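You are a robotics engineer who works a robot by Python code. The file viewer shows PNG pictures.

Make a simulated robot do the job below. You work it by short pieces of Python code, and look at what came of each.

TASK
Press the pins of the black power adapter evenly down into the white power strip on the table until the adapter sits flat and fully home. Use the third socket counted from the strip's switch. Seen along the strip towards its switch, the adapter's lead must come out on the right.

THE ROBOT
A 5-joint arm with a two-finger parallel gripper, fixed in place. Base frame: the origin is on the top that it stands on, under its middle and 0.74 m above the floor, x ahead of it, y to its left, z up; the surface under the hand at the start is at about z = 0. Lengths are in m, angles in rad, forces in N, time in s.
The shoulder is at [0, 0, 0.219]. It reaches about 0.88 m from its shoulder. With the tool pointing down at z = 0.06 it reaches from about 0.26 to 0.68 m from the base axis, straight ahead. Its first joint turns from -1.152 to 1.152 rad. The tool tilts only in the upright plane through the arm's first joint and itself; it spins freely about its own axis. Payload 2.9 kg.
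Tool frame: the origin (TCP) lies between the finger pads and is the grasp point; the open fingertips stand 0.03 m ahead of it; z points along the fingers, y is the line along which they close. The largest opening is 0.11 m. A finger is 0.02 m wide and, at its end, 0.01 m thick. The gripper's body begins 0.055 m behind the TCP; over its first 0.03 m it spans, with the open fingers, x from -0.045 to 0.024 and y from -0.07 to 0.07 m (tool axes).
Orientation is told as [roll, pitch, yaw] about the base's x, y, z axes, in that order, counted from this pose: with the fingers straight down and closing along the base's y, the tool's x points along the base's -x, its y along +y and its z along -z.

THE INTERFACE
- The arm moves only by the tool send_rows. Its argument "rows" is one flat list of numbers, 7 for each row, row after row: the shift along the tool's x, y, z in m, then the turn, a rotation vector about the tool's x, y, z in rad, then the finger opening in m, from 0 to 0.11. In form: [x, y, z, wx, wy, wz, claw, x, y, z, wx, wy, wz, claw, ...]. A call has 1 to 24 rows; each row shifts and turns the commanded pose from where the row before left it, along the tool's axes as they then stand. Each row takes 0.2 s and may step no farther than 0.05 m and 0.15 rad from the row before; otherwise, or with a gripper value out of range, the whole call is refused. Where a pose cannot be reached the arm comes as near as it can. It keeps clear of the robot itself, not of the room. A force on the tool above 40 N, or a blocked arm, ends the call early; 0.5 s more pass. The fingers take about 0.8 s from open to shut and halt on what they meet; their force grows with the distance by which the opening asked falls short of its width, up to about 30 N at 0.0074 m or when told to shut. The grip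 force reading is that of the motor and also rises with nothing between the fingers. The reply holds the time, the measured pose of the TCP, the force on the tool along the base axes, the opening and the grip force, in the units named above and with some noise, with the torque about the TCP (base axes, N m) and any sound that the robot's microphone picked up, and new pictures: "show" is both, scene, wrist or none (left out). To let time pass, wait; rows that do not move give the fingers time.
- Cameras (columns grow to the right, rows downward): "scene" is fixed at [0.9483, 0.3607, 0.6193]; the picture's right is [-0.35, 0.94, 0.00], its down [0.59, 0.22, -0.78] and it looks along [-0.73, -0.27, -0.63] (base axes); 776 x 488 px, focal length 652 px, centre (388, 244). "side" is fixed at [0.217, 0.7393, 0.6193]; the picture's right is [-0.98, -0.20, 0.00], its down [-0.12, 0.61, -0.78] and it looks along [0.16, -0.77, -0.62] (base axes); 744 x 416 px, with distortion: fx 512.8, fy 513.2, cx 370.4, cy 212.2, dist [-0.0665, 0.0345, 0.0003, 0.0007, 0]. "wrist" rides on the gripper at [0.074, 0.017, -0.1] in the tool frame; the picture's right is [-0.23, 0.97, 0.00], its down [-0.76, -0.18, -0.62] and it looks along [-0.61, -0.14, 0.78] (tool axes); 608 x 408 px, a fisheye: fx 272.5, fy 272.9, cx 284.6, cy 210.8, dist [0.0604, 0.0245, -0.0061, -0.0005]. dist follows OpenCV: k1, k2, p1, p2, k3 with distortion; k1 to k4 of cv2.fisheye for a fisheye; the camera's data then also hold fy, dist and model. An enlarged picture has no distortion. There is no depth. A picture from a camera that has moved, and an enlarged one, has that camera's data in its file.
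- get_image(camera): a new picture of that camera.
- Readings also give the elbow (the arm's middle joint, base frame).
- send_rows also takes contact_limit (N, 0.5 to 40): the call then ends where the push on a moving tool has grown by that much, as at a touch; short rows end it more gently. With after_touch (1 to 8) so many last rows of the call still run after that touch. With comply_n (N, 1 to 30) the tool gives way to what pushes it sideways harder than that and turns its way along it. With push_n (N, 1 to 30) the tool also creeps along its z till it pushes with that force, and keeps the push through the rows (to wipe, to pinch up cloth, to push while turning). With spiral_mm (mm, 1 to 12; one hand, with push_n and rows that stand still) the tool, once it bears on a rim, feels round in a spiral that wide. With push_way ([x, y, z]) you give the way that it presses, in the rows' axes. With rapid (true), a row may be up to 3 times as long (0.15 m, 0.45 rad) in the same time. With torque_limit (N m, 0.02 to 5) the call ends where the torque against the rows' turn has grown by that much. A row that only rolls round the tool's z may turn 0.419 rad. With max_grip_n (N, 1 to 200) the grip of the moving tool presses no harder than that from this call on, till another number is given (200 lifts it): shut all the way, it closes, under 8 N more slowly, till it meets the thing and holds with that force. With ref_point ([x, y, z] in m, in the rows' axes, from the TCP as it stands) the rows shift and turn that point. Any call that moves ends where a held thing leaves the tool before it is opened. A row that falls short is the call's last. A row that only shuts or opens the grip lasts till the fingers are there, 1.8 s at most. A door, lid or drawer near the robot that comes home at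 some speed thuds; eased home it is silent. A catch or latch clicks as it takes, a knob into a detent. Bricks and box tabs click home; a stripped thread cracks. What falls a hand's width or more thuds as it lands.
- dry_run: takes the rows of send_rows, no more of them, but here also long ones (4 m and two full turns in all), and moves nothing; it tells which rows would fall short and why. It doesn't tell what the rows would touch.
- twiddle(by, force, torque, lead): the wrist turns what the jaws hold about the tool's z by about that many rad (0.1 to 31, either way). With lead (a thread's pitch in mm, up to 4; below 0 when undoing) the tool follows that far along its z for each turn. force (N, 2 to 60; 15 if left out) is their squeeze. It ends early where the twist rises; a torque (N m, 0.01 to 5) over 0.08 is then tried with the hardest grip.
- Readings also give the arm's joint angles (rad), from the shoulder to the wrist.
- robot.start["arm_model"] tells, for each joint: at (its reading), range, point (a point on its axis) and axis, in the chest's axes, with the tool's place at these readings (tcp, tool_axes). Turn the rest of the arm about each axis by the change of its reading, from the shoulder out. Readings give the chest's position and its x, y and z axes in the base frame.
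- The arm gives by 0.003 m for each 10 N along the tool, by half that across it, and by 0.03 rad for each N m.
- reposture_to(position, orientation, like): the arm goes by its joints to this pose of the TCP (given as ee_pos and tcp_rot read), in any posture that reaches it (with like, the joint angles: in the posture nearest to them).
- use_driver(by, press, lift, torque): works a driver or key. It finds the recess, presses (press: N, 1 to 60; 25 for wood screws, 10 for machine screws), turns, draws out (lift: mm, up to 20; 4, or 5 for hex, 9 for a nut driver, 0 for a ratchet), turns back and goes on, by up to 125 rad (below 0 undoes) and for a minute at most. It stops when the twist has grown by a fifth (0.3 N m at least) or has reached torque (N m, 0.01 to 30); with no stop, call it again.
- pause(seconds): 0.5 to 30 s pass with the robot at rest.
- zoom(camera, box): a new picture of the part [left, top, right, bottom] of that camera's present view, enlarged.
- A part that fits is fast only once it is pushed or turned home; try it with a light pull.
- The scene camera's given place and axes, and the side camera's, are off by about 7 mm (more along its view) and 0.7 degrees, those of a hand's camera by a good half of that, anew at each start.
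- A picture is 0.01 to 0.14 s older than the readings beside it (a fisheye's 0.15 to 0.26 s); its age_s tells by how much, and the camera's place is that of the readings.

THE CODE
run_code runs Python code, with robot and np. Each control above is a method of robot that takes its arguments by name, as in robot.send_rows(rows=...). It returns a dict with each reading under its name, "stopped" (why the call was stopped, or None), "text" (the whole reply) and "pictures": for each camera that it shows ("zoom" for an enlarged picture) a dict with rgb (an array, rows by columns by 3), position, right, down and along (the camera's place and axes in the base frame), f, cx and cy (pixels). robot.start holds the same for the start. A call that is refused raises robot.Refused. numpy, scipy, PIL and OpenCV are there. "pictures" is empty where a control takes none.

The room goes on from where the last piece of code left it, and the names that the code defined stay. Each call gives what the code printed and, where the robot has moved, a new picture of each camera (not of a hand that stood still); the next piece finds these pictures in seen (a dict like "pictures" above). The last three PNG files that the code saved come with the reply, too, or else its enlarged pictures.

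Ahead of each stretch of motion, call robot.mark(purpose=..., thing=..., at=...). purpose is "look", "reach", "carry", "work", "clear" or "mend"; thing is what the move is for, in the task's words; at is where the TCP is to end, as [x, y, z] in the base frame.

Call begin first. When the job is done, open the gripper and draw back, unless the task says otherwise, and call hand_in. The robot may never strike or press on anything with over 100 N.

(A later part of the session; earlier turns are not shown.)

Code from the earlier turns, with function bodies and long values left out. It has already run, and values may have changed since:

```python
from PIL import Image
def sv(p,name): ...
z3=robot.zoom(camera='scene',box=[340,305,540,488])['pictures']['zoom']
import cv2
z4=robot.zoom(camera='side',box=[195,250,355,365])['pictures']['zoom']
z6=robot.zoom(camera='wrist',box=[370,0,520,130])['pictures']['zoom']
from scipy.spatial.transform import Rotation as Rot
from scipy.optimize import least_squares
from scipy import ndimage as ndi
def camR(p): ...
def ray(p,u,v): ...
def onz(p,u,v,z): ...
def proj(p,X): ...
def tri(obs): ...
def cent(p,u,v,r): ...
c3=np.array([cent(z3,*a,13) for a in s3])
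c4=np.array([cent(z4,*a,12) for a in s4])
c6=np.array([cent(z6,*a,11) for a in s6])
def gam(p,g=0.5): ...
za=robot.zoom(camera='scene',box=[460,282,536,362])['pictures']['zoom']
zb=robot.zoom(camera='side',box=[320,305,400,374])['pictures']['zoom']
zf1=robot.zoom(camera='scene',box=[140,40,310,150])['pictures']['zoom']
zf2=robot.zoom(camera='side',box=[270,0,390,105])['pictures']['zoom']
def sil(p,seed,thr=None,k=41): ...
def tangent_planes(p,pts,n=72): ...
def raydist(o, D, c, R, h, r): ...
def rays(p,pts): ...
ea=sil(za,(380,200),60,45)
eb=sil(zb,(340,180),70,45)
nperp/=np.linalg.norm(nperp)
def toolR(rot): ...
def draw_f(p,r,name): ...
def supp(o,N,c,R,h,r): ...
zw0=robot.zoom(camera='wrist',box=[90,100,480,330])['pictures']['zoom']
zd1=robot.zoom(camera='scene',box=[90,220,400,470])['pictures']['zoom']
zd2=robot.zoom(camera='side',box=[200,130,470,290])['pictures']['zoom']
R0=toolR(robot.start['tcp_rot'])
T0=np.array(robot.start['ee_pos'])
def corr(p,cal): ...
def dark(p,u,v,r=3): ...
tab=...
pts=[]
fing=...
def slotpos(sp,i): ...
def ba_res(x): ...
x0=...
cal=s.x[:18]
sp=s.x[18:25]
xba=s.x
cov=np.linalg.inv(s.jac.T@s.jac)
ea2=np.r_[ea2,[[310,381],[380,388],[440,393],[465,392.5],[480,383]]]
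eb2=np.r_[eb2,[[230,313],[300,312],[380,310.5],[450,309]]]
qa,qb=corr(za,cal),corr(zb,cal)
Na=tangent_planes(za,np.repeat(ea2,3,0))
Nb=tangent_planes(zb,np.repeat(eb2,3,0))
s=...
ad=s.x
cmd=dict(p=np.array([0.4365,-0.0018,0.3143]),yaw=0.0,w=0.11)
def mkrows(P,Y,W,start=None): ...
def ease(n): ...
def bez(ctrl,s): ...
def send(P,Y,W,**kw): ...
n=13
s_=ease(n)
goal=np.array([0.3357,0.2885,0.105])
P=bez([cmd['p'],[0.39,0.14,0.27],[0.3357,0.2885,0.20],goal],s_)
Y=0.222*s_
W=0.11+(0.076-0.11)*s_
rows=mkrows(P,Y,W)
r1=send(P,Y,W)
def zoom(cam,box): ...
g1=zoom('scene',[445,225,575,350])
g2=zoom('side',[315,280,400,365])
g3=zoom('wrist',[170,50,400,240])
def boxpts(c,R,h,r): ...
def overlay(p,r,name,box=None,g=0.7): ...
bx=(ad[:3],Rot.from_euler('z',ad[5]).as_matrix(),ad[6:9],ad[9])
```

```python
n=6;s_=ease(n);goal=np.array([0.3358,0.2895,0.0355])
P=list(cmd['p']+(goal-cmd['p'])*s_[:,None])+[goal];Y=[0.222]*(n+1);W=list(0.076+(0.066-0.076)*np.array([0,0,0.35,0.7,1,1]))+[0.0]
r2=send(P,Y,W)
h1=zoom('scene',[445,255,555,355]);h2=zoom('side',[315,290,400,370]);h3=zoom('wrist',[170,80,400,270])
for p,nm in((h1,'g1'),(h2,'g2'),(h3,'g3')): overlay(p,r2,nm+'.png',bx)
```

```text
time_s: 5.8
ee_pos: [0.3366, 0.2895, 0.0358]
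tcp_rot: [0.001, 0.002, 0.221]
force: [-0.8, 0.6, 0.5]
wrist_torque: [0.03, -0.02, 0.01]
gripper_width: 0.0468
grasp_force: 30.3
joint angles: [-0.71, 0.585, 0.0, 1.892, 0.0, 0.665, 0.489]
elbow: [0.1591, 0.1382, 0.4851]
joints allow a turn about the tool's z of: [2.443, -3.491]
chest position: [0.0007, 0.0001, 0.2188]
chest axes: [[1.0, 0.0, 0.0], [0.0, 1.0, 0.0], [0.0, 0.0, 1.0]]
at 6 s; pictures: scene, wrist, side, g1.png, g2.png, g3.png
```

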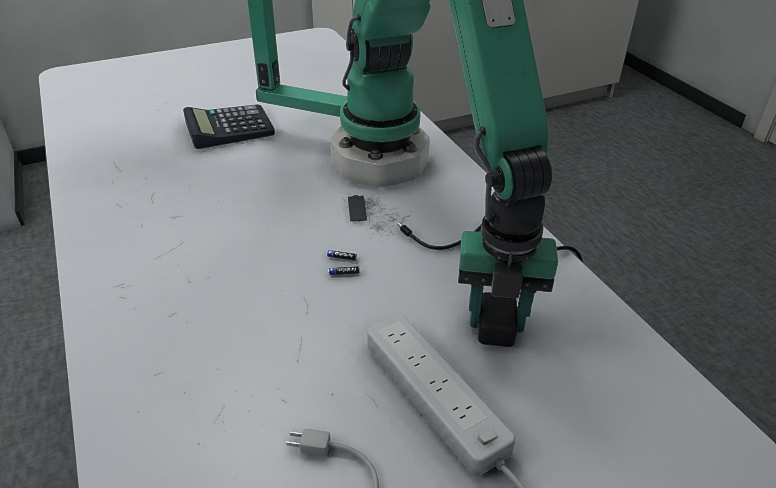

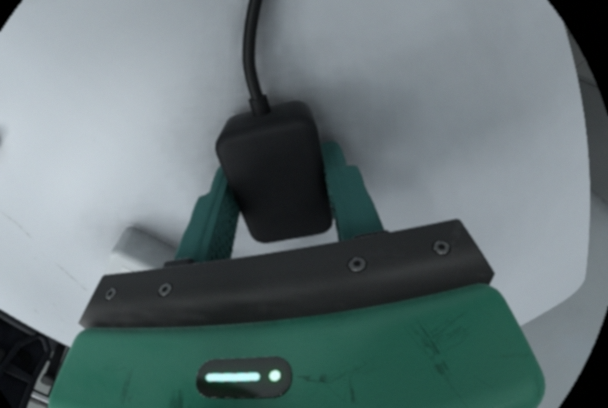

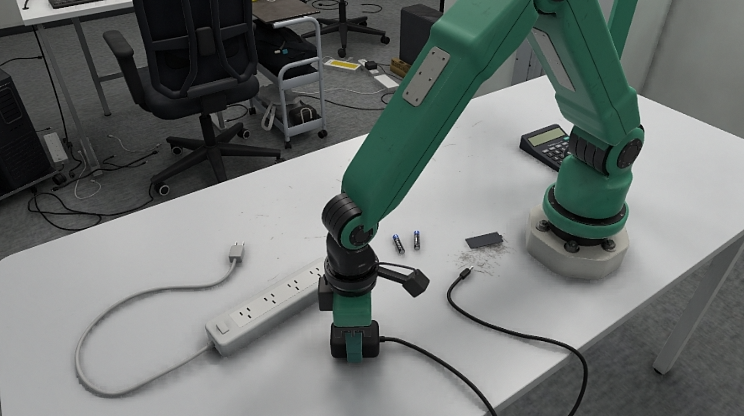

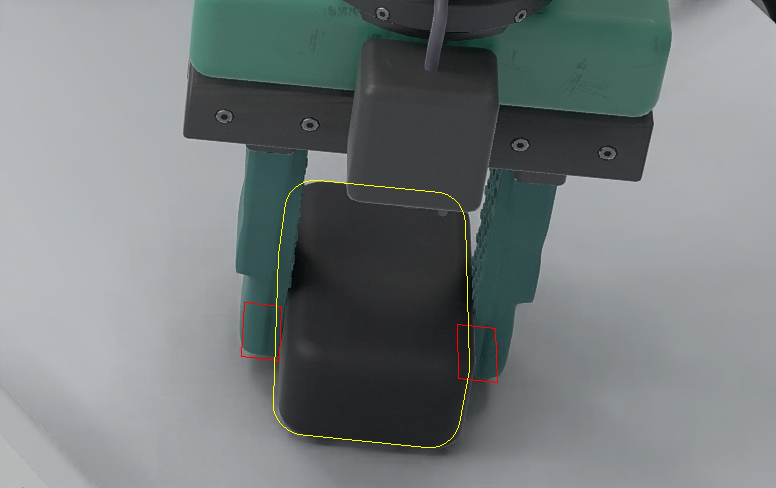

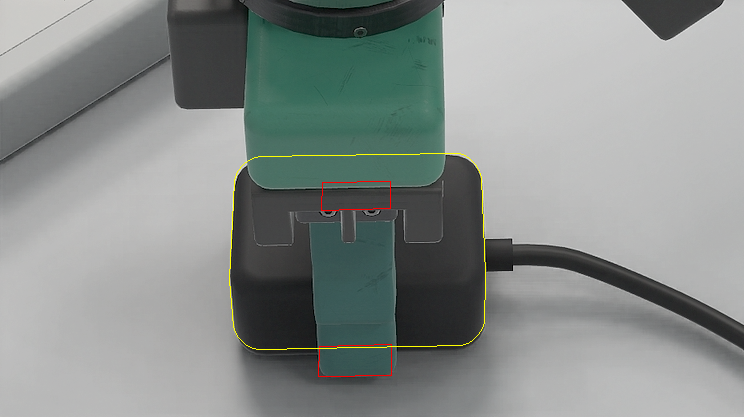

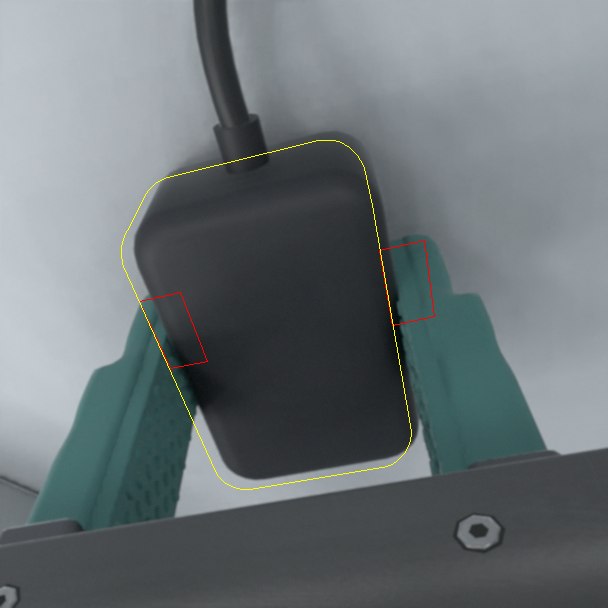

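```python
def oriR(p,yaw,tilt=0.):
    b=np.arctan2(p[1],p[0]);return Rot.from_euler('ZYZ',[b,-tilt,yaw-b]).as_matrix()@np.diag([-1,1,-1.])
cmd['R']=oriR(cmd['p'],cmd['yaw'])
def mkrows2(P,Rs,W):
    p=cmd['p'].copy();R=cmd['R'];rows=[]
    for q,Q,w in zip(P,Rs,W):
        rows+=[*map(float,R.T@(np.array(q)-p)),*map(float,Rot.from_matrix(R.T@Q).as_rotvec()),float(w)];p=np.array(q);R=Q
    return rows
def send2(P,Rs,W,**kw):
    r=robot.send_rows(rows=mkrows2(P,Rs,W),**kw);cmd.update(p=np.array(P[-1],float),R=Rs[-1],w=float(W[-1]));print(r['text']);return r
def prof(v): v=np.array(v,float);return np.cumsum(v)/v.sum()
sr=prof([0,0.25,0.6,0.9,1,1,1,1,1,0.7,0.3]);spos=prof([0.4,0.9,1,1,1,1,1,1,0.9,0.6,0.3])
mid=np.array([0.385,0.259,0.135])
P=bez([cmd['p'],cmd['p']+[0,0,0.06],[0.352,0.279,0.132],mid],spos)
Rs=[oriR(p,0.222+(1.28-0.222)*a,0.33*a) for p,a in zip(P,sr)];W=[0]*len(P)
rows=np.reshape(mkrows2(P,Rs,W),(-1,7));print(np.linalg.norm(rows[:,:3],axis=1),np.linalg.norm(rows[:,3:6],axis=1))
d=robot.dry_run(rows=rows.ravel().tolist())['text'];print(d)
if 'every row' in d and np.linalg.norm(rows[:,3:6],axis=1).max()<0.15:
    robot.mark(purpose='carry',thing='black power adapter',at=[0.448,0.219,0.085])
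    r3=send2(P,Rs,W)
    S0=dict(robot.start['pictures']['scene'],cam='scene');S1=dict(robot.start['pictures']['side'],cam='side')
    def zat(cam,X,hw=55,hh=42):
        u,v=proj(corr(S0 if cam=='scene' else S1,cal),X)[0];return zoom(cam,[int(u-hw),int(v-hh),int(u+hw),int(v+hh)])
    X=np.array(r3['ee_pos'])+toolR(r3['tcp_rot'])@[0,0,0.028]
    k1=zat('scene',X);k2=zat('side',X,45,35);k3=zoom('wrist',[170,80,400,270])
    for p,nm in((k1,'g1'),(k2,'g2'),(k3,'g3')): Image.fromarray(gam(p,0.7)).save(nm+'.png')
```

```text
[0.0056 0.0126 0.014  0.014  0.014  0.014  0.014  0.014  0.0126 0.0084 0.0042] [0.     0.0358 0.0858 0.1287 0.143  0.1431 0.1433 0.1436 0.1439 0.1009 0.0434]
every row is in reach
time_s: 8.5
ee_pos: [0.3844, 0.2575, 0.1361]
tcp_rot: [-0.217, -0.257, 1.306]
force: [0.0, -0.1, -0.9]
wrist_torque: [0.02, 0.01, 0.01]
gripper_width: 0.0468
grasp_force: 30.1
joint angles: [-0.59, 0.3, 0.0, 2.019, 0.0, 0.489, -0.688]
elbow: [0.1055, 0.0731, 0.5362]
joints allow a turn about the tool's z of: [3.665, -2.269]
chest position: [0.0007, 0.0001, 0.2188]
chest axes: [[1.0, 0.0, 0.0], [0.0, 1.0, 0.0], [0.0, 0.0, 1.0]]
at 9 s; pictures: scene, wrist, side, g1.png, g2.png, g3.png
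```

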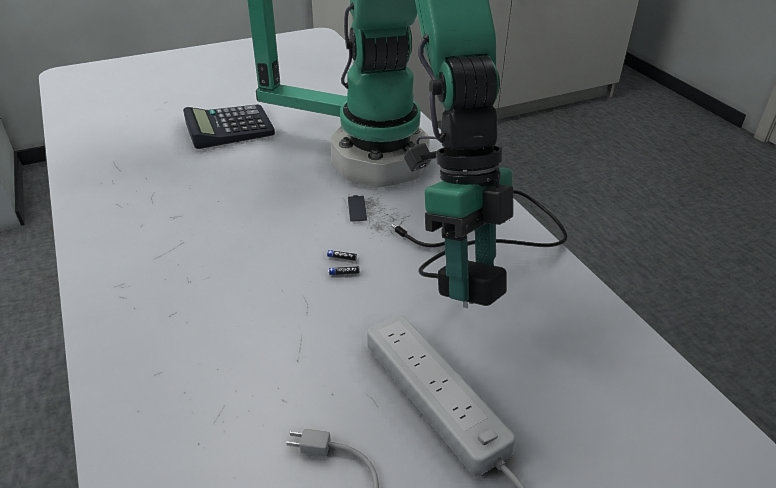

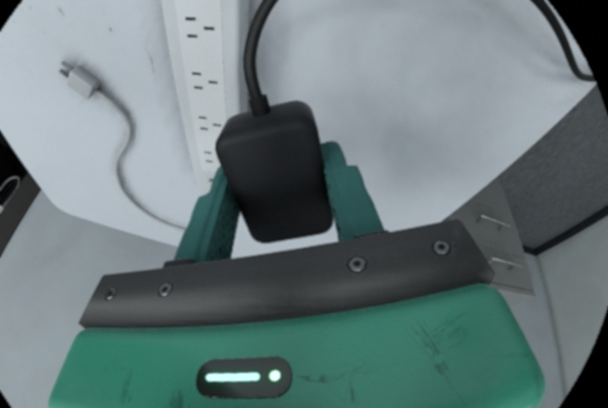

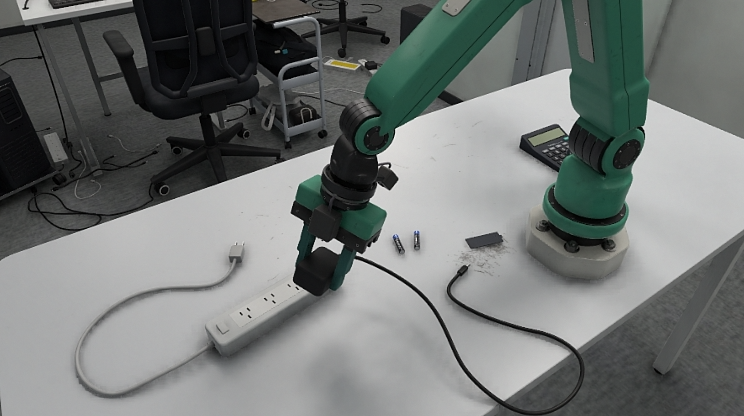

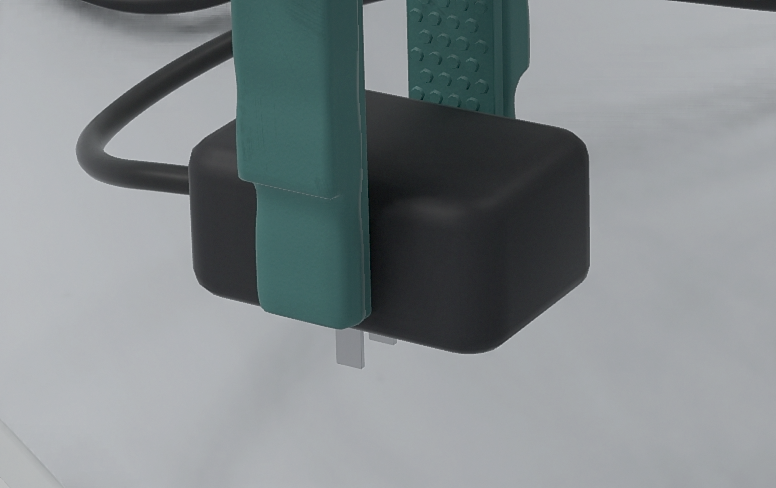

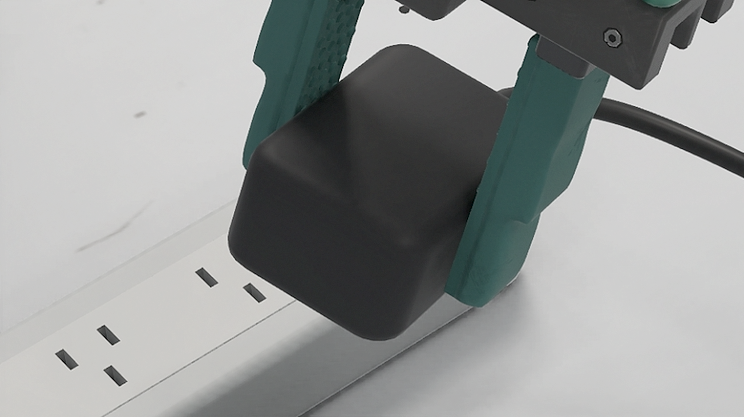

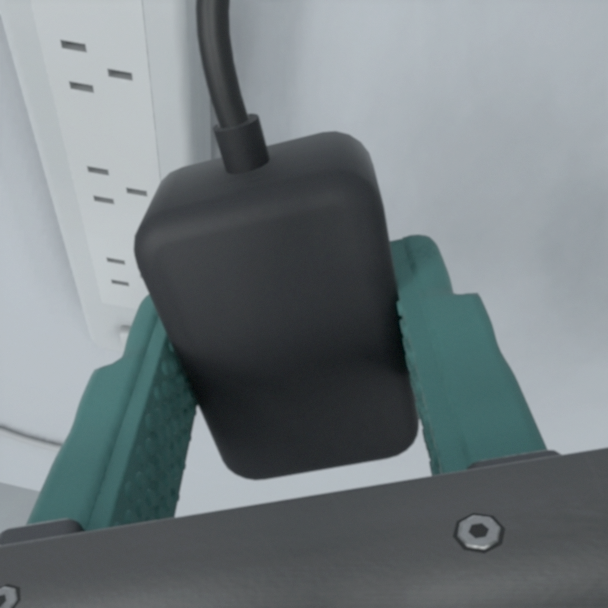

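```python
k4=zoom('wrist',[130,0,290,175]);sv(k4,'k4.png')
def crop(p,box,sc,name,g=0.7,stretch=False):
    a=gam(p,g)[box[1]:box[3],box[0]:box[2]].astype(float)
    if stretch: a=np.clip((a-stretch[0])/(stretch[1]-stretch[0])*255,0,255)
    Image.fromarray(cv2.resize(a.astype(np.uint8),None,fx=sc,fy=sc,interpolation=cv2.INTER_CUBIC)).save(name)
crop(k1,[320,315,420,380],8,'pins.png',stretch=(110,190))
R3=toolR(r3['tcp_rot']);T3=np.array(r3['ee_pos'])
bx3=(T3+R3@[0.001,0,0.019],R3,ad[6:9],ad[9])
overlay(k1,r3,'g1.png',bx3)
q=corr(k1,cal)
for nm,uv,yy in [('pairL',(336.5,364),-0.0071),('pairR',(361,368),-0.0071),('gndL',(369,340),-0.0008),('gndR',(394,344.5),-0.0008)]:
    o=R3.T@(q['position']-T3);d=R3.T@ray(q,*uv);print(nm,o+d*(yy-o[1])/d[1],d)
```

```text
pairL [ 0.0087 -0.0071  0.0521] [0.4806 0.7613 0.4352]
pairR [ 0.0031 -0.0071  0.0517] [0.4749 0.7643 0.4363]
gndL [ 0.0049 -0.0008  0.0486] [0.4747 0.7681 0.4298]
gndR [-0.0008 -0.0008  0.0482] [0.4689 0.771  0.4309]
at 9 s; pictures: k4.png, pins.png, g1.png
```

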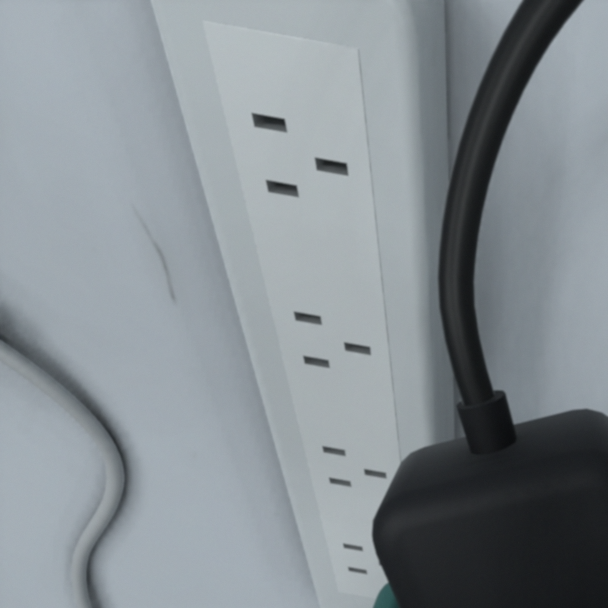

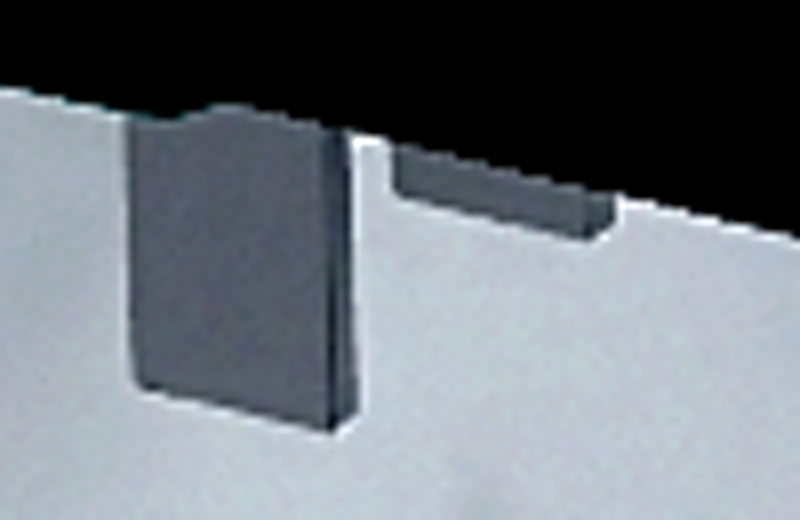

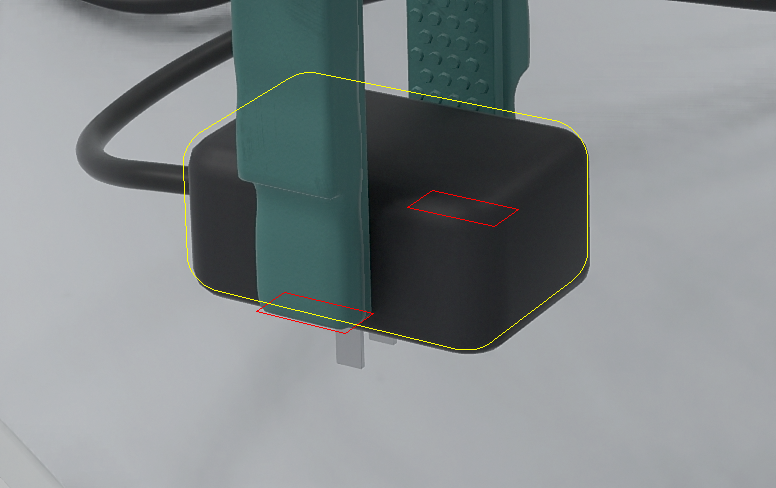

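```python
sk4={0:(357,570),1:(353,547),3:(340,482),4:(334,451),6:(316,361),7:(308,317),8:(357,348),9:(282,188),10:(269,122),11:(331,166)}
for P in pts:
    if P['kind']=='slot' and P['i'] in sk4: P['obs'].append((k4,*cent(k4,*sk4[P['i']],21 if P['i']>5 else 14)))
def edge(p,poly,step=6,rng=6):
    # refine a hand-drawn outline (dark inside on the right of travel) to the strongest edge
    g=ndi.gaussian_filter((np.asarray(p['rgb']).astype(float).mean(2)/255)**1.5,0.8);out=[];s=np.arange(-rng,rng+.01,.2)
    for a,b in poly:
        a=np.array(a,float);b=np.array(b,float);L=np.linalg.norm(b-a);t=(b-a)/L;n=np.array([t[1],-t[0]]);E=[]
        for l in np.arange(0,L+.01,step):
            c=a+t*l;pr=ndi.map_coordinates(g,[c[1]+s*n[1],c[0]+s*n[0]],order=3);d=np.abs(np.gradient(pr));E.append(c+n*s[np.argmax(d)])
        E=np.array(E,np.float32);vx,vy,x0_,y0_=cv2.fitLine(E,cv2.DIST_HUBER,0,.01,.01).ravel();v=np.array([vx,vy]);c=np.array([x0_,y0_])
        out+=[c+v*((a-c)@v),c+v*((b-c)@v)]
    return np.array(out,float)
held=[(k1,edge(k1,[((190,170),(193,255)),((215,293),(252,303)),((402,338),(450,350)),((505,341),(578,286)),((590,165),(590,255)),((372,92),(402,97)),((522,120),(555,126))]),3),
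      (k2,edge(k2,[((245,268),(360,334)),((410,326),(440,298)),((230,228),(242,185)),((345,79),(378,52)),((425,51),(490,88))]),3),
      (k3,edge(k3,[((140,272),(148,292)),((200,412),(222,460)),((265,478),(390,459)),((378,185),(388,235)),((275,144),(315,134)),((180,170),(212,160)),((142,222),(156,192))]),3),
      (h3,edge(h3,[((140,272),(148,292)),((200,412),(222,460)),((265,478),(390,459)),((142,222),(156,192))]),2)]
rest=[(za,edge(za,[((320,63),(355,66)),((400,69),(460,74)),((498,120),(503,270)),((501,305),(490,365)),((272,100),(262,190)),((260,250),(258,335))])),
      (zb,edge(zb,[((245,90),(440,86)),((198,125),(193,215)),((485,120),(487,175)),((194,235),(198,285)),((489,230),(488,275))])),
      (g3,edge(g3,[((203,250),(248,385)),((285,411),(365,395)),((356,200),(385,365))]))]
poses={0:robot.start,1:r1,2:r2,3:r3}
for p in(z6,zw0):p['k']=0
g3['k']=1;h3['k']=2;k3['k']=3;k4['k']=3
pinobs=[(k1,3,(1,-1),(336.6,363.0)),(k1,3,(-1,-1),(361.2,368.7)),(k1,3,(1,1),(369.0,338.8)),(k1,3,(-1,1),(393.4,344.6))]
nt=sum(P['kind']=='table' for P in pts)
def unpack(x):
    o={};k=0
    for nm,n in(('cal',18),('sp',7),('tab',2*nt),('dim',4),('inh',6),('rest',3),('pin',3),('tz',1),('pose',6*len(poses))): o[nm]=x[k:k+n];k+=n
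    return o
def ba2(x,parts=False):
    o=unpack(x);cal=o['cal'];PR={};cache={}
    for k,rr in poses.items():
        e=o['pose'][6*k:6*k+6];PR[k]=(np.array(rr['ee_pos'])+e[:3],Rot.from_rotvec(e[3:]).as_matrix()@toolR(rr['tcp_rot']))
    def C(p):
        if id(p) not in cache:
            q=p
            if p['cam']=='wrist':
                T,R=PR[p['k']];q=dict(p);q['position']=T+R@WP;q['right'],q['down'],q['along']=(R@WR).T
            cache[id(p)]=corr(q,cal)
        return cache[id(p)]
    out={};r=[];k=0
    for P in pts:
        if P['kind']=='table': X=np.r_[o['tab'][k:k+2],o['tz']];k+=2
        else: X=slotpos(o['sp'],P['i'])
        for p,u,v in P['obs']: r+=list((proj(C(p),X)[0]-[u,v])/P['sig'])
    out['pts']=r
    out['fing']=np.concatenate([(proj(C(p),PR[0][0]+PR[0][1]@Xt)[0]-[u,v])/3 for Xt,p,u,v in fing])
    h=o['dim'][:3];rad=o['dim'][3];Ri=Rot.from_rotvec(o['inh'][3:]).as_matrix();r=[]
    for p,E,k in held:
        T,R=PR[k];q=C(p);r+=list(raydist(q['position'],rays(q,E),T+R@o['inh'][:3],R@Ri,h,rad)/0.0003)
    out['held']=r;r=[]
    for p,E in rest:
        q=C(p);r+=list(raydist(q['position'],rays(q,E),np.r_[o['rest'][:2],h[2]+o['tz']],Rot.from_euler('z',o['rest'][2]).as_matrix(),h,rad)/0.0003)
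    out['rest']=r;r=[]
    for p,k,(sx,sy),uv in pinobs:
        T,R=PR[k];X=T+R@(o['inh'][:3]+Ri@[o['pin'][0]+sx*o['pin'][1],sy*o['sp'][5]/2-0.00075,h[2]+o['pin'][2]]);r+=list((proj(C(p),X)[0]-uv)/0.7)
    out['pin']=r
    out['cal']=cal/np.array([.005,.005,.008,.009,.009,.009]*2+[.003,.003,.004,.005,.005,.005])
    out['inh']=[o['inh'][1]/0.0002,o['inh'][3]/0.005,o['inh'][4]/0.01,o['inh'][5]/0.004,o['tz'][0]/0.0005]
    out['pose']=o['pose']/np.tile([.0005]*3+[.002]*3,len(poses))
    return out if parts else np.concatenate([np.array(v) for v in out.values()])
for p in (z6,g3,h3,k3,k4):
    rr=poses[p['k']];R=toolR(rr['tcp_rot']);print(R.T@(p['position']-rr['ee_pos']),Rot.from_matrix(R.T@camR(p)).as_rotvec())
WP=np.mean([toolR(poses[p['k']]['tcp_rot']).T@(p['position']-poses[p['k']]['ee_pos']) for p in(z6,g3,h3,k3)],0)
WR=Rot.from_matrix([toolR(poses[p['k']]['tcp_rot']).T@camR(p) for p in(z6,g3,h3,k3)]).mean().as_matrix()
x0=np.r_[xba,0.0345,0.0235,0.0165,0.007,0.0005,0,0.019,0,0,0,0.3357,0.289,0.222,0.006,0.003,0.016,0,np.zeros(24)]
import time;t=time.time()
s=least_squares(ba2,x0,loss='soft_l1',x_scale=0.01,max_nfev=8);x2=s.x;o=unpack(x2);sd=unpack(np.sqrt(np.diag(np.linalg.inv(s.jac.T@s.jac))))
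for k in o:
    if k!='tab':print(k,o[k],'\n  +-',sd[k])
for k,v in ba2(x2,True).items(): print(k,np.sqrt(np.mean(np.square(v))),np.abs(v).max())
print(time.time()-t)
```

```text
[ 0.074   0.0154 -0.1007] [-0.4796 -0.6027  1.7247]
[ 0.0745  0.0173 -0.0991] [-0.4775 -0.6059  1.7213]
[ 0.0753  0.0174 -0.0993] [-0.479  -0.6053  1.7234]
[ 0.0743  0.0186 -0.1012] [-0.4789 -0.6016  1.7238]
[ 0.0743  0.0186 -0.1012] [-0.4789 -0.6016  1.7238]
cal [-0.0003  0.0014  0.0057  0.0038  0.0076 -0.0065 -0.0022  0.0015 -0.0015 -0.0006 -0.0019  0.0015  0.0032  0.0021 -0.0028 -0.0011  0.0006  0.0009] 
  +- [0.0022 0.0017 0.0017 0.0022 0.0028 0.0018 0.0019 0.0015 0.0018 0.0015 0.0023 0.0018 0.0006 0.0008 0.0007 0.0024 0.0022 0.0022]
sp [0.4532 0.2157 0.0307 0.9258 0.0431 0.0125 0.013 ] 
  +- [0.0006 0.0006 0.0005 0.0024 0.0001 0.0001 0.0001]
dim [0.0346 0.0237 0.0166 0.007 ] 
  +- [0.0002 0.0002 0.0003 0.0008]
inh [ 0.0004  0.0005  0.0196 -0.      0.     -0.    ] 
  +- [0.0006 0.0005 0.0006 0.0046 0.0061 0.0032]
rest [0.3356 0.2889 0.222 ] 
  +- [0.0006 0.0007 0.0064]
pin [0.0058 0.0029 0.0159] 
  +- [0.0003 0.0001 0.0005]
tz [0.0001] 
  +- [0.0004]
pose [ 0.0003 -0.0001  0.0001 -0.     -0.0001 -0.0001  0.0001 -0.0002  0.0001 -0.     -0.     -0.      0.      0.     -0.     -0.      0.     -0.
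 -0.0003  0.     -0.0005 -0.      0.0001 -0.    ] 
  +- [0.0006 0.0005 0.0005 0.0016 0.0018 0.0015 0.0005 0.0005 0.0005 0.002  0.002  0.002  0.0005 0.0005 0.0005 0.002  0.002  0.002  0.0005 0.0004 0.0006
 0.0018 0.0017 0.0016]
pts 0.8019949530153387 4.019073081636975
fing 0.5669819089437755 1.5826502238072255
held 1.721881704796583 3.565463015051653
rest 1.5935037876374003 3.385919280382563
pin 1.25232361888842 2.053630112439708
cal 0.505642589351772 1.0692974836176588
inh 1.0564335581569173 2.357392525827977
pose 0.2957769605800409 0.9941269590227888
3.8156628608703613
at 9 s; pictures: none, as the robot has not moved
```

```python
for i in range(3):
    rr=robot.get_image(camera='wrist');p=rr['pictures']['wrist'];print(rr.keys(),rr.get('ee_pos'),p['position'],p['along'])
print(k3['position'],k4['position'],r3['ee_pos'],cmd['p'])
for k,p in enumerate((z6,g3,h3,k3)):
    R=camR(p)@WR.T; print(k,p['position']-R@np.array([0.074,0.017,-0.1]),poses[k]['ee_pos'],Rot.from_matrix(R@np.diag([-1,1,-1.])).as_euler('xyz'),poses[k]['tcp_rot'])
```

```text
dict_keys(['stopped', 'text', 'taken', 'pictures']) None [0.3207 0.1753 0.2089] [ 0.4975  0.6664 -0.5554]
dict_keys(['stopped', 'text', 'taken', 'pictures']) None [0.3207 0.1753 0.2089] [ 0.4975  0.6664 -0.5554]
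dict_keys(['stopped', 'text', 'taken', 'pictures']) None [0.3207 0.1753 0.2089] [ 0.4975  0.6664 -0.5554]
[0.3207 0.1753 0.2089] [0.3207 0.1753 0.2089] [0.3844, 0.2575, 0.1361] [0.385 0.259 0.135]
0 [ 0.4361 -0.0031  0.3153] [0.4361, -0.0016, 0.3146] [0.0006 0.0002 0.0002] [-0.001, 0.0, 0.001]
1 [0.3347 0.2876 0.1043] [0.3352, 0.2876, 0.1051] [-0.0015  0.0017  0.2221] [0.001, 0.002, 0.221]
2 [0.3353 0.2895 0.0352] [0.3366, 0.2895, 0.0358] [0.0003 0.001  0.2205] [0.001, 0.002, 0.221]
3 [0.3823 0.2574 0.1366] [0.3844, 0.2575, 0.1361] [-0.2154 -0.2558  1.306 ] [-0.217, -0.257, 1.306]
at 9 s; pictures: none, as the robot has not moved
```

```python
def solve(x0):
    s=least_squares(ba2,x0,x_scale='jac',max_nfev=30);x=s.x;o=unpack(x);sd=unpack(np.sqrt(np.diag(np.linalg.inv(s.jac.T@s.jac))))
    for k in o:
        if k!='tab':print(k,o[k],'\n  +-',sd[k] if k not in('pose','cal') else '')
    for k,v in ba2(x,True).items(): print(k,np.sqrt(np.mean(np.square(v))).round(2),np.abs(v).max().round(2))
    print(s.nfev,s.status);return x,o
x2,o=solve(x2);cal=o['cal']
def target(o):
    yaw=o['sp'][3]+np.pi/2+o['inh'][5];R=toolR([0,0,yaw])
    off=o['inh'][:3]+Rot.from_rotvec(o['inh'][3:]).as_matrix()@[o['pin'][0],0,o['dim'][2]]
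    return o['sp'][:3]-R@off,yaw
print(target(o))
```

```text
cal [-0.0029  0.0029  0.0055  0.0061  0.0112 -0.0081 -0.0034 -0.0002 -0.0009 -0.0028 -0.0006  0.0023  0.0028  0.0034 -0.0028  0.0009  0.0004  0.0039] 
  +- 
sp [0.4531 0.216  0.0312 0.9242 0.0432 0.0126 0.013 ] 
  +- [0.0005 0.0004 0.0004 0.0021 0.0001 0.0001 0.0001]
dim [0.0349 0.024  0.0177 0.0088] 
  +- [0.0001 0.0001 0.0002 0.0004]
inh [ 0.0002  0.      0.0195 -0.      0.0025 -0.0032] 
  +- [0.0005 0.0002 0.0005 0.004  0.0044 0.0029]
rest [0.3359 0.2893 0.2224] 
  +- [0.0005 0.0005 0.0039]
pin [0.0057 0.0028 0.0139] 
  +- [0.0002 0.0001 0.0003]
tz [0.0001] 
  +- [0.0004]
pose [-0.     -0.0001 -0.0002  0.0005  0.0011  0.0003  0.0003 -0.0003  0.0006 -0.0004 -0.0005  0.0001 -0.     -0.     -0.     -0.     -0.      0.
 -0.0003  0.0004 -0.0005  0.0004  0.      0.0005] 
  +- 
pts 0.19 0.64
fing 0.5 1.29
held 0.73 1.52
rest 0.57 1.26
pin 0.3 0.66
cal 0.66 1.25
inh 0.39 0.8
pose 0.46 1.27
5 2
(array([0.4484, 0.2196, 0.0684]), np.float64(2.4917682554610945))
at 9 s; pictures: none, as the robot has not moved
```

```python
hov=np.array([0.4484,0.2197,0.095]);yawT=2.493
sr=prof([0.35,0.8,1,1,1,1,1,1,1,0.6,0.2,0]);spos=prof([0.3,0.7,1,1,1,1,1,1,1,0.9,0.6,0.3])
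P=bez([cmd['p'],[0.42,0.238,0.137],[hov[0],hov[1],0.135],hov],spos)
Rs=[oriR(p,1.28+(yawT-1.28)*a,0.33*(1-a)) for p,a in zip(P,sr)];W=[0]*len(P)
rows=np.reshape(mkrows2(P,Rs,W),(-1,7));print(np.linalg.norm(rows[:,:3],axis=1),np.linalg.norm(rows[:,3:6],axis=1))
d=robot.dry_run(rows=rows.ravel().tolist())['text'];print(d)
if 'every row' in d and np.linalg.norm(rows[:,3:6],axis=1).max()<0.15:
    robot.mark(purpose='carry',thing='black power adapter',at=hov.tolist())
    r4=send2(P,Rs,W)
    X=np.array(r4['ee_pos'])+toolR(r4['tcp_rot'])@[0,0,0.04]
    m1=zat('scene',X,65,50);m2=zat('side',X,50,38);m3=zoom('wrist',[150,60,410,270])
    for p,nm in((m1,'g1'),(m2,'g2'),(m3,'g3')): Image.fromarray(gam(p,0.7)).save(nm+'.png')
```

```text
[0.003 0.007 0.01  0.01  0.01  0.01  0.01  0.01  0.01  0.009 0.006 0.003] [0.0495 0.113  0.1412 0.141  0.1408 0.1407 0.1406 0.1405 0.1405 0.0843 0.0281 0.    ]
every row is in reach
time_s: 11.4
ee_pos: [0.4484, 0.2198, 0.0962]
tcp_rot: [-0.001, 0.002, 2.496]
force: [-0.2, 0.7, -0.9]
wrist_torque: [0.03, -0.01, 0.0]
gripper_width: 0.0468
grasp_force: 30.2
joint angles: [-0.457, 0.592, 0.0, 1.648, 0.0, 0.899, -2.039]
elbow: [0.1904, 0.094, 0.4824]
joints allow a turn about the tool's z of: [4.887, -0.873]
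chest position: [0.0007, 0.0001, 0.2188]
chest axes: [[1.0, 0.0, 0.0], [0.0, 1.0, 0.0], [0.0, 0.0, 1.0]]
at 12 s; pictures: scene, wrist, side, g1.png, g2.png, g3.png
```

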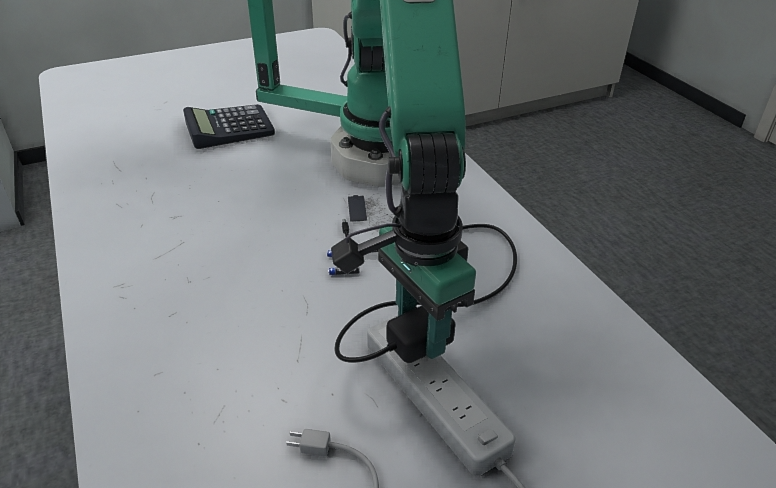

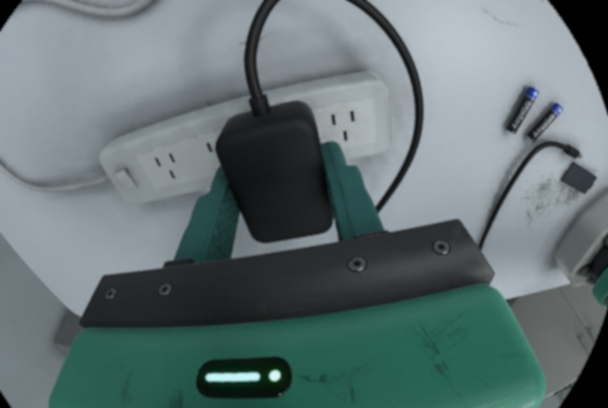

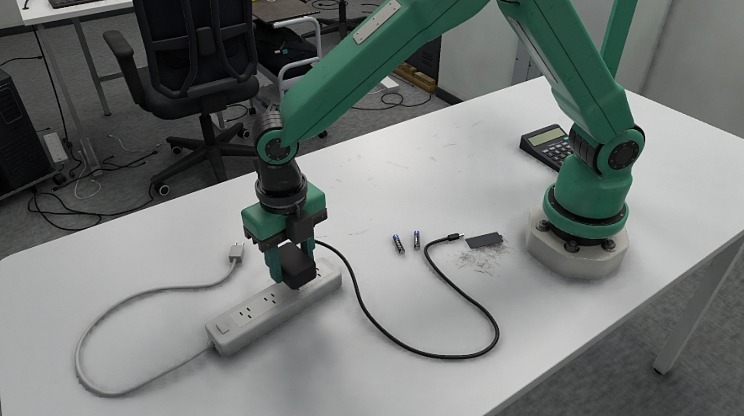

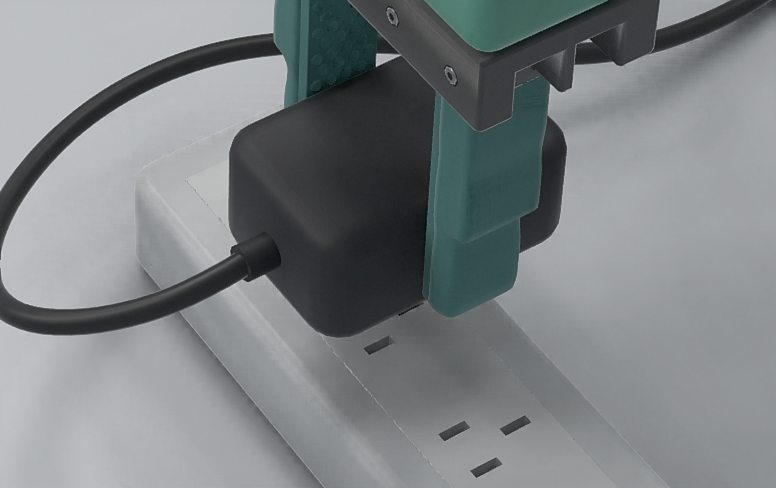

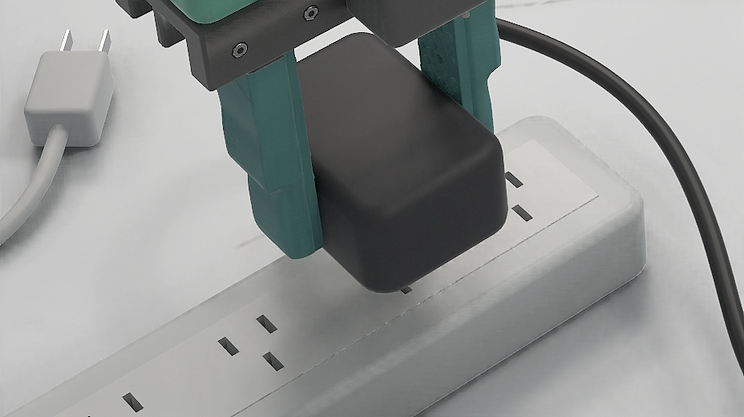

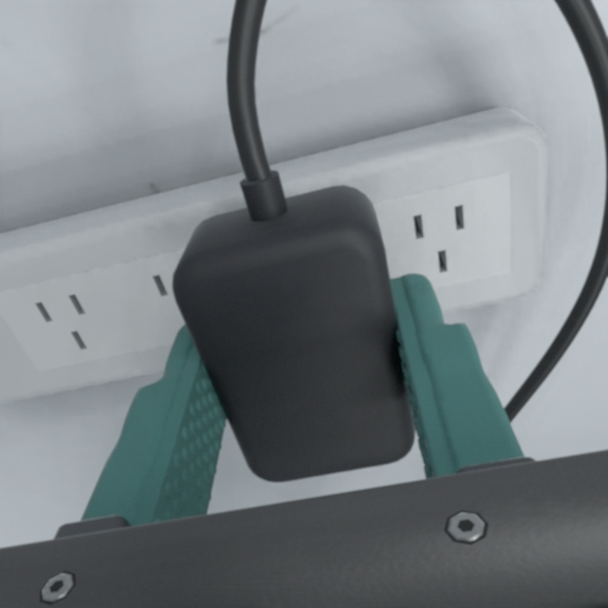

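```python
poses[4]=r4;m3['k']=4
sm3={0:(44,312),1:(76,304),2:(79,339),3:(160,285),9:(419,226),10:(459,217),11:(442,261)}
for P in pts:
    if P['kind']=='slot' and P['i'] in sm3:
        c=cent(m3,*sm3[P['i']],12 if P['i']==3 else 16);print(P['i'],c);P['obs'].append((m3,*c))
held+=[(m1,edge(m1,[((229,165),(230,220)),((252,123),(280,110)),((272,281),(305,322)),((365,330),(392,317)),((566,155),(562,205))]),4),
       (m2,edge(m2,[((332,256),(360,283)),((420,279),(492,235)),((504,160),(507,210)),((303,59),(335,42)),((385,41),(412,61))]),4),
       (m3,edge(m3,[((178,305),(184,321)),((229,425),(247,464)),((290,480),(390,463)),((380,232),(389,272)),((292,197),(328,188)),((212,218),(242,209)),((179,262),(193,235))]),4)]
x3,o=solve(np.r_[x2,np.zeros(6)]);cal=o['cal']
tp,ty=target(o);e=o['pose'][24:30]
print('target',tp,ty,'now',np.array(r4['ee_pos'])+e[:3],r4['tcp_rot'][2]+e[5],'delta',tp-np.array(r4['ee_pos'])-e[:3])
Rn=Rot.from_rotvec(e[3:]).as_matrix()@toolR(r4['tcp_rot'])@Rot.from_rotvec(o['inh'][3:]).as_matrix();print(Rn)
Tn=np.array(r4['ee_pos'])+e[:3]+Rot.from_rotvec(e[3:]).as_matrix()@toolR(r4['tcp_rot'])@o['inh'][:3]
print('pin tip - slots',Tn+Rn@[o['pin'][0],0,o['dim'][2]+o['pin'][2]]-o['sp'][:3])
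```

```text
0 [ 43.3766 311.4087]
1 [ 76.5323 303.9479]
2 [ 78.4419 339.6015]
3 [159.8384 284.9497]
9 [418.1011 226.1776]
10 [458.9191 216.8728]
11 [442.1621 260.55  ]
cal [-0.0028  0.0029  0.0051  0.006   0.0108 -0.0076 -0.0041 -0.0002 -0.0006 -0.0028 -0.0001  0.0026  0.0029  0.0037 -0.0028  0.0002 -0.0002  0.0034] 
  +- 
sp [0.4536 0.2158 0.0312 0.924  0.0432 0.0126 0.013 ] 
  +- [0.0003 0.0003 0.0004 0.002  0.0001 0.0001 0.0001]
dim [0.0349 0.024  0.0178 0.0086] 
  +- [0.0001 0.0001 0.0001 0.0004]
inh [-0.0001 -0.      0.0195  0.0008  0.0002 -0.0013] 
  +- [0.0003 0.0002 0.0004 0.0038 0.0038 0.0026]
rest [0.3364 0.2892 0.2222] 
  +- [0.0004 0.0004 0.0039]
pin [0.0057 0.0028 0.0138] 
  +- [0.0002 0.0001 0.0002]
tz [-0.0001] 
  +- [0.0004]
pose [ 0.0001 -0.0002 -0.0002  0.0009  0.0021  0.0001  0.0003 -0.0003  0.0006 -0.0005 -0.0005  0.0001 -0.      0.      0.     -0.      0.     -0.
 -0.0001  0.0001 -0.0006 -0.0005  0.0015 -0.0001 -0.0004  0.0004  0.0003  0.0033  0.001   0.0003] 
  +- 
pts 0.27 0.83
fing 0.58 1.52
held 0.82 1.99
rest 0.6 1.3
pin 0.31 0.67
cal 0.67 1.23
inh 0.18 0.32
pose 0.6 1.64
6 2
target [0.449  0.2192 0.0685] 2.493501938585431 now [0.448  0.2202 0.0965] 2.4963220944466666 delta [ 0.001  -0.001  -0.0281]
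[[ 0.7997 -0.6004  0.0018]
 [-0.6004 -0.7997  0.0034]
 [-0.0006 -0.0038 -1.    ]]
pin tip - slots [-0.0009  0.0012  0.0143]
at 12 s; pictures: none, as the robot has not moved
```

```python
xy=hov[:2]+[0.0009,-0.0011]
zs=[0.091,0.0865,0.083,0.080,0.077,0.074,0.0715,0.069,0.067]
fr=[0.5,1]+[1]*7
P=[np.r_[hov[:2]+(xy-hov[:2])*f,z] for f,z in zip(fr,zs)];Rs=[oriR(p,2.492) for p in P]
robot.mark(purpose='work',thing="adapter's pins into the third socket of the white power strip",at=[float(xy[0]),float(xy[1]),0.067])
r5=send2(P,Rs,[0]*len(P),contact_limit=5);print(r5['stopped'])
X=np.array([0.449,0.219,0.04])
def look3():
    a=zat('scene',X,65,50);b=zat('side',X,50,38);c=zoom('wrist',[150,60,410,270])
    for p,nm in((a,'g1'),(b,'g2'),(c,'g3')): Image.fromarray(gam(p,0.7)).save(nm+'.png')
    return a,b,c
n1,n2,n3=look3()
```

```text
time_s: 13.8
ee_pos: [0.4501, 0.2185, 0.0684]
tcp_rot: [-0.003, 0.002, 2.496]
force: [-0.4, 0.7, -0.5]
wrist_torque: [-0.02, 0.03, -0.04]
gripper_width: 0.0468
grasp_force: 29.7
joint angles: [-0.45, 0.644, 0.0, 1.656, 0.0, 0.838, -2.044]
elbow: [0.2061, 0.1003, 0.4732]
joints allow a turn about the tool's z of: [5.061, -0.873]
chest position: [0.0007, 0.0001, 0.2188]
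chest axes: [[1.0, 0.0, 0.0], [0.0, 1.0, 0.0], [0.0, 0.0, 1.0]]
None
at 14 s; pictures: scene, wrist, side, g1.png, g2.png, g3.png
```

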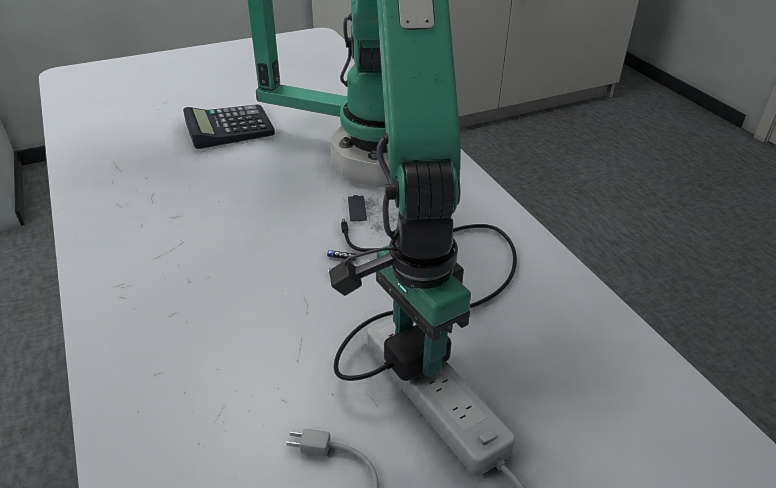

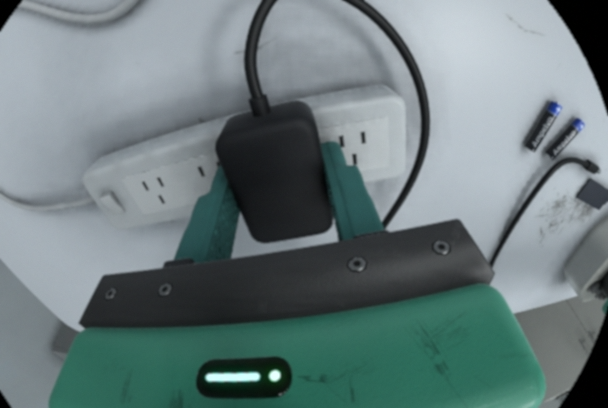

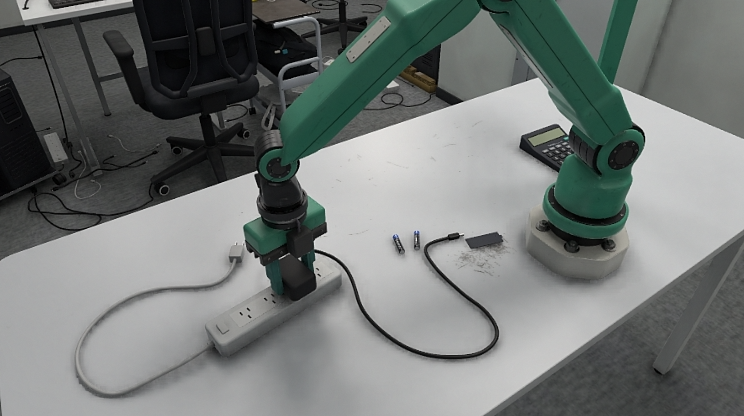

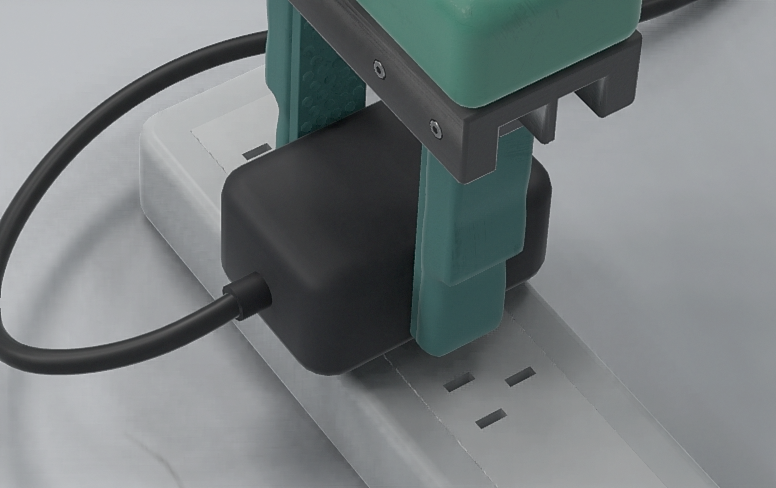

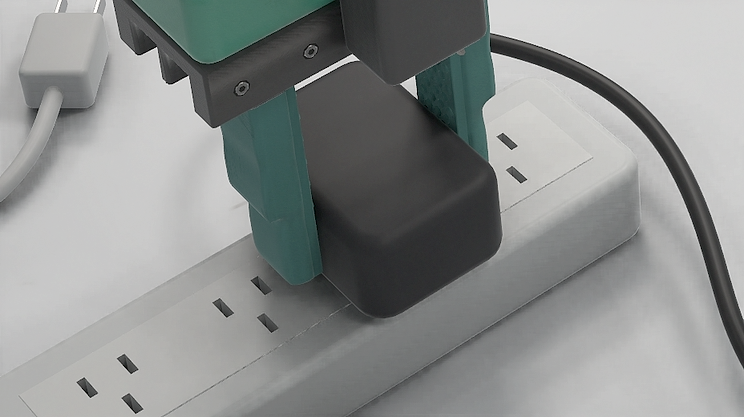

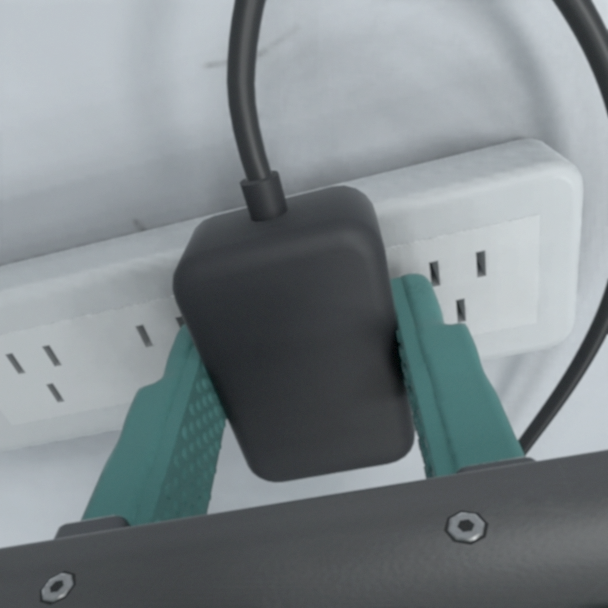

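```python
poses[5]=r5;n3['k']=5
sn3={0:(15,363),1:(53,355),2:(55,392),3:(144,335),9:(434,273),10:(481,263),11:(461,310)}
for P in pts:
    if P['kind']=='slot' and P['i'] in (0,1,2,3,10):
        c=cent(n3,*sn3[P['i']],14 if P['i']==0 else 17);P['obs'].append((n3,*c))
held+=[(n1,edge(n1,[((221,200),(223,260)),((245,163),(272,150)),((265,320),(298,360)),((360,367),(405,343)),((551,195),(547,245))]),5),
       (n2,edge(n2,[((332,284),(358,308)),((418,303),(486,261)),((498,188),(501,235)),((303,86),(335,69)),((420,104),(470,145))]),5)]
x4,o=solve(np.r_[x3,np.zeros(6)]);cal=o['cal']
e=o['pose'][30:36];Rt=Rot.from_rotvec(e[3:]).as_matrix()@toolR(r5['tcp_rot'])
Rn=Rt@Rot.from_rotvec(o['inh'][3:]).as_matrix();print(Rn,np.arctan2(-Rn[1,0],-Rn[0,0])-np.pi/2-o['sp'][3])
Tn=np.array(r5['ee_pos'])+e[:3]+Rt@o['inh'][:3]
print('pin root - slots',Tn+Rn@[o['pin'][0],0,o['dim'][2]]-o['sp'][:3])
```

```text
cal [-0.003   0.0034  0.0052  0.0067  0.0111 -0.0078 -0.0043 -0.0001 -0.0002 -0.0027  0.0003  0.0022  0.0029  0.0038 -0.0031  0.0003 -0.0002  0.0032] 
  +- 
sp [0.4534 0.2158 0.0311 0.9241 0.0432 0.0126 0.013 ] 
  +- [0.0003 0.0003 0.0004 0.0019 0.0001 0.0001 0.0001]
dim [0.0348 0.024  0.0179 0.0084] 
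  +- [0.0001 0.0001 0.0001 0.0003]
inh [ 0.0001 -0.      0.0195  0.0022 -0.0012 -0.001 ] 
  +- [0.0003 0.0002 0.0004 0.0037 0.0035 0.0025]
rest [0.3363 0.2892 0.2223] 
  +- [0.0003 0.0004 0.0038]
pin [0.0057 0.0028 0.0137] 
  +- [0.0002 0.0001 0.0002]
tz [-0.0001] 
  +- [0.0004]
pose [ 0.0001 -0.0002 -0.0004  0.0008  0.0022 -0.0001  0.0003 -0.0003  0.0006 -0.0004 -0.0005  0.0001  0.      0.      0.      0.      0.      0.
 -0.0002  0.0002 -0.0006 -0.0004  0.0021 -0.0004 -0.0006  0.0005  0.0002  0.0028  0.0013  0.0004  0.0003 -0.0001  0.0003  0.0011 -0.0005  0.0004] 
  +- 
pts 0.31 0.92
fing 0.59 1.52
held 0.95 3.53
rest 0.6 1.32
pin 0.34 0.72
cal 0.69 1.25
inh 0.26 0.43
pose 0.61 1.39
6 2
[[ 0.7996 -0.6005  0.0042]
 [-0.6005 -0.7996  0.0047]
 [ 0.0005 -0.0063 -1.    ]] 0.0025900160189561428
pin root - slots [ 0.0018 -0.0007  0.0002]
at 14 s; pictures: none, as the robot has not moved
```

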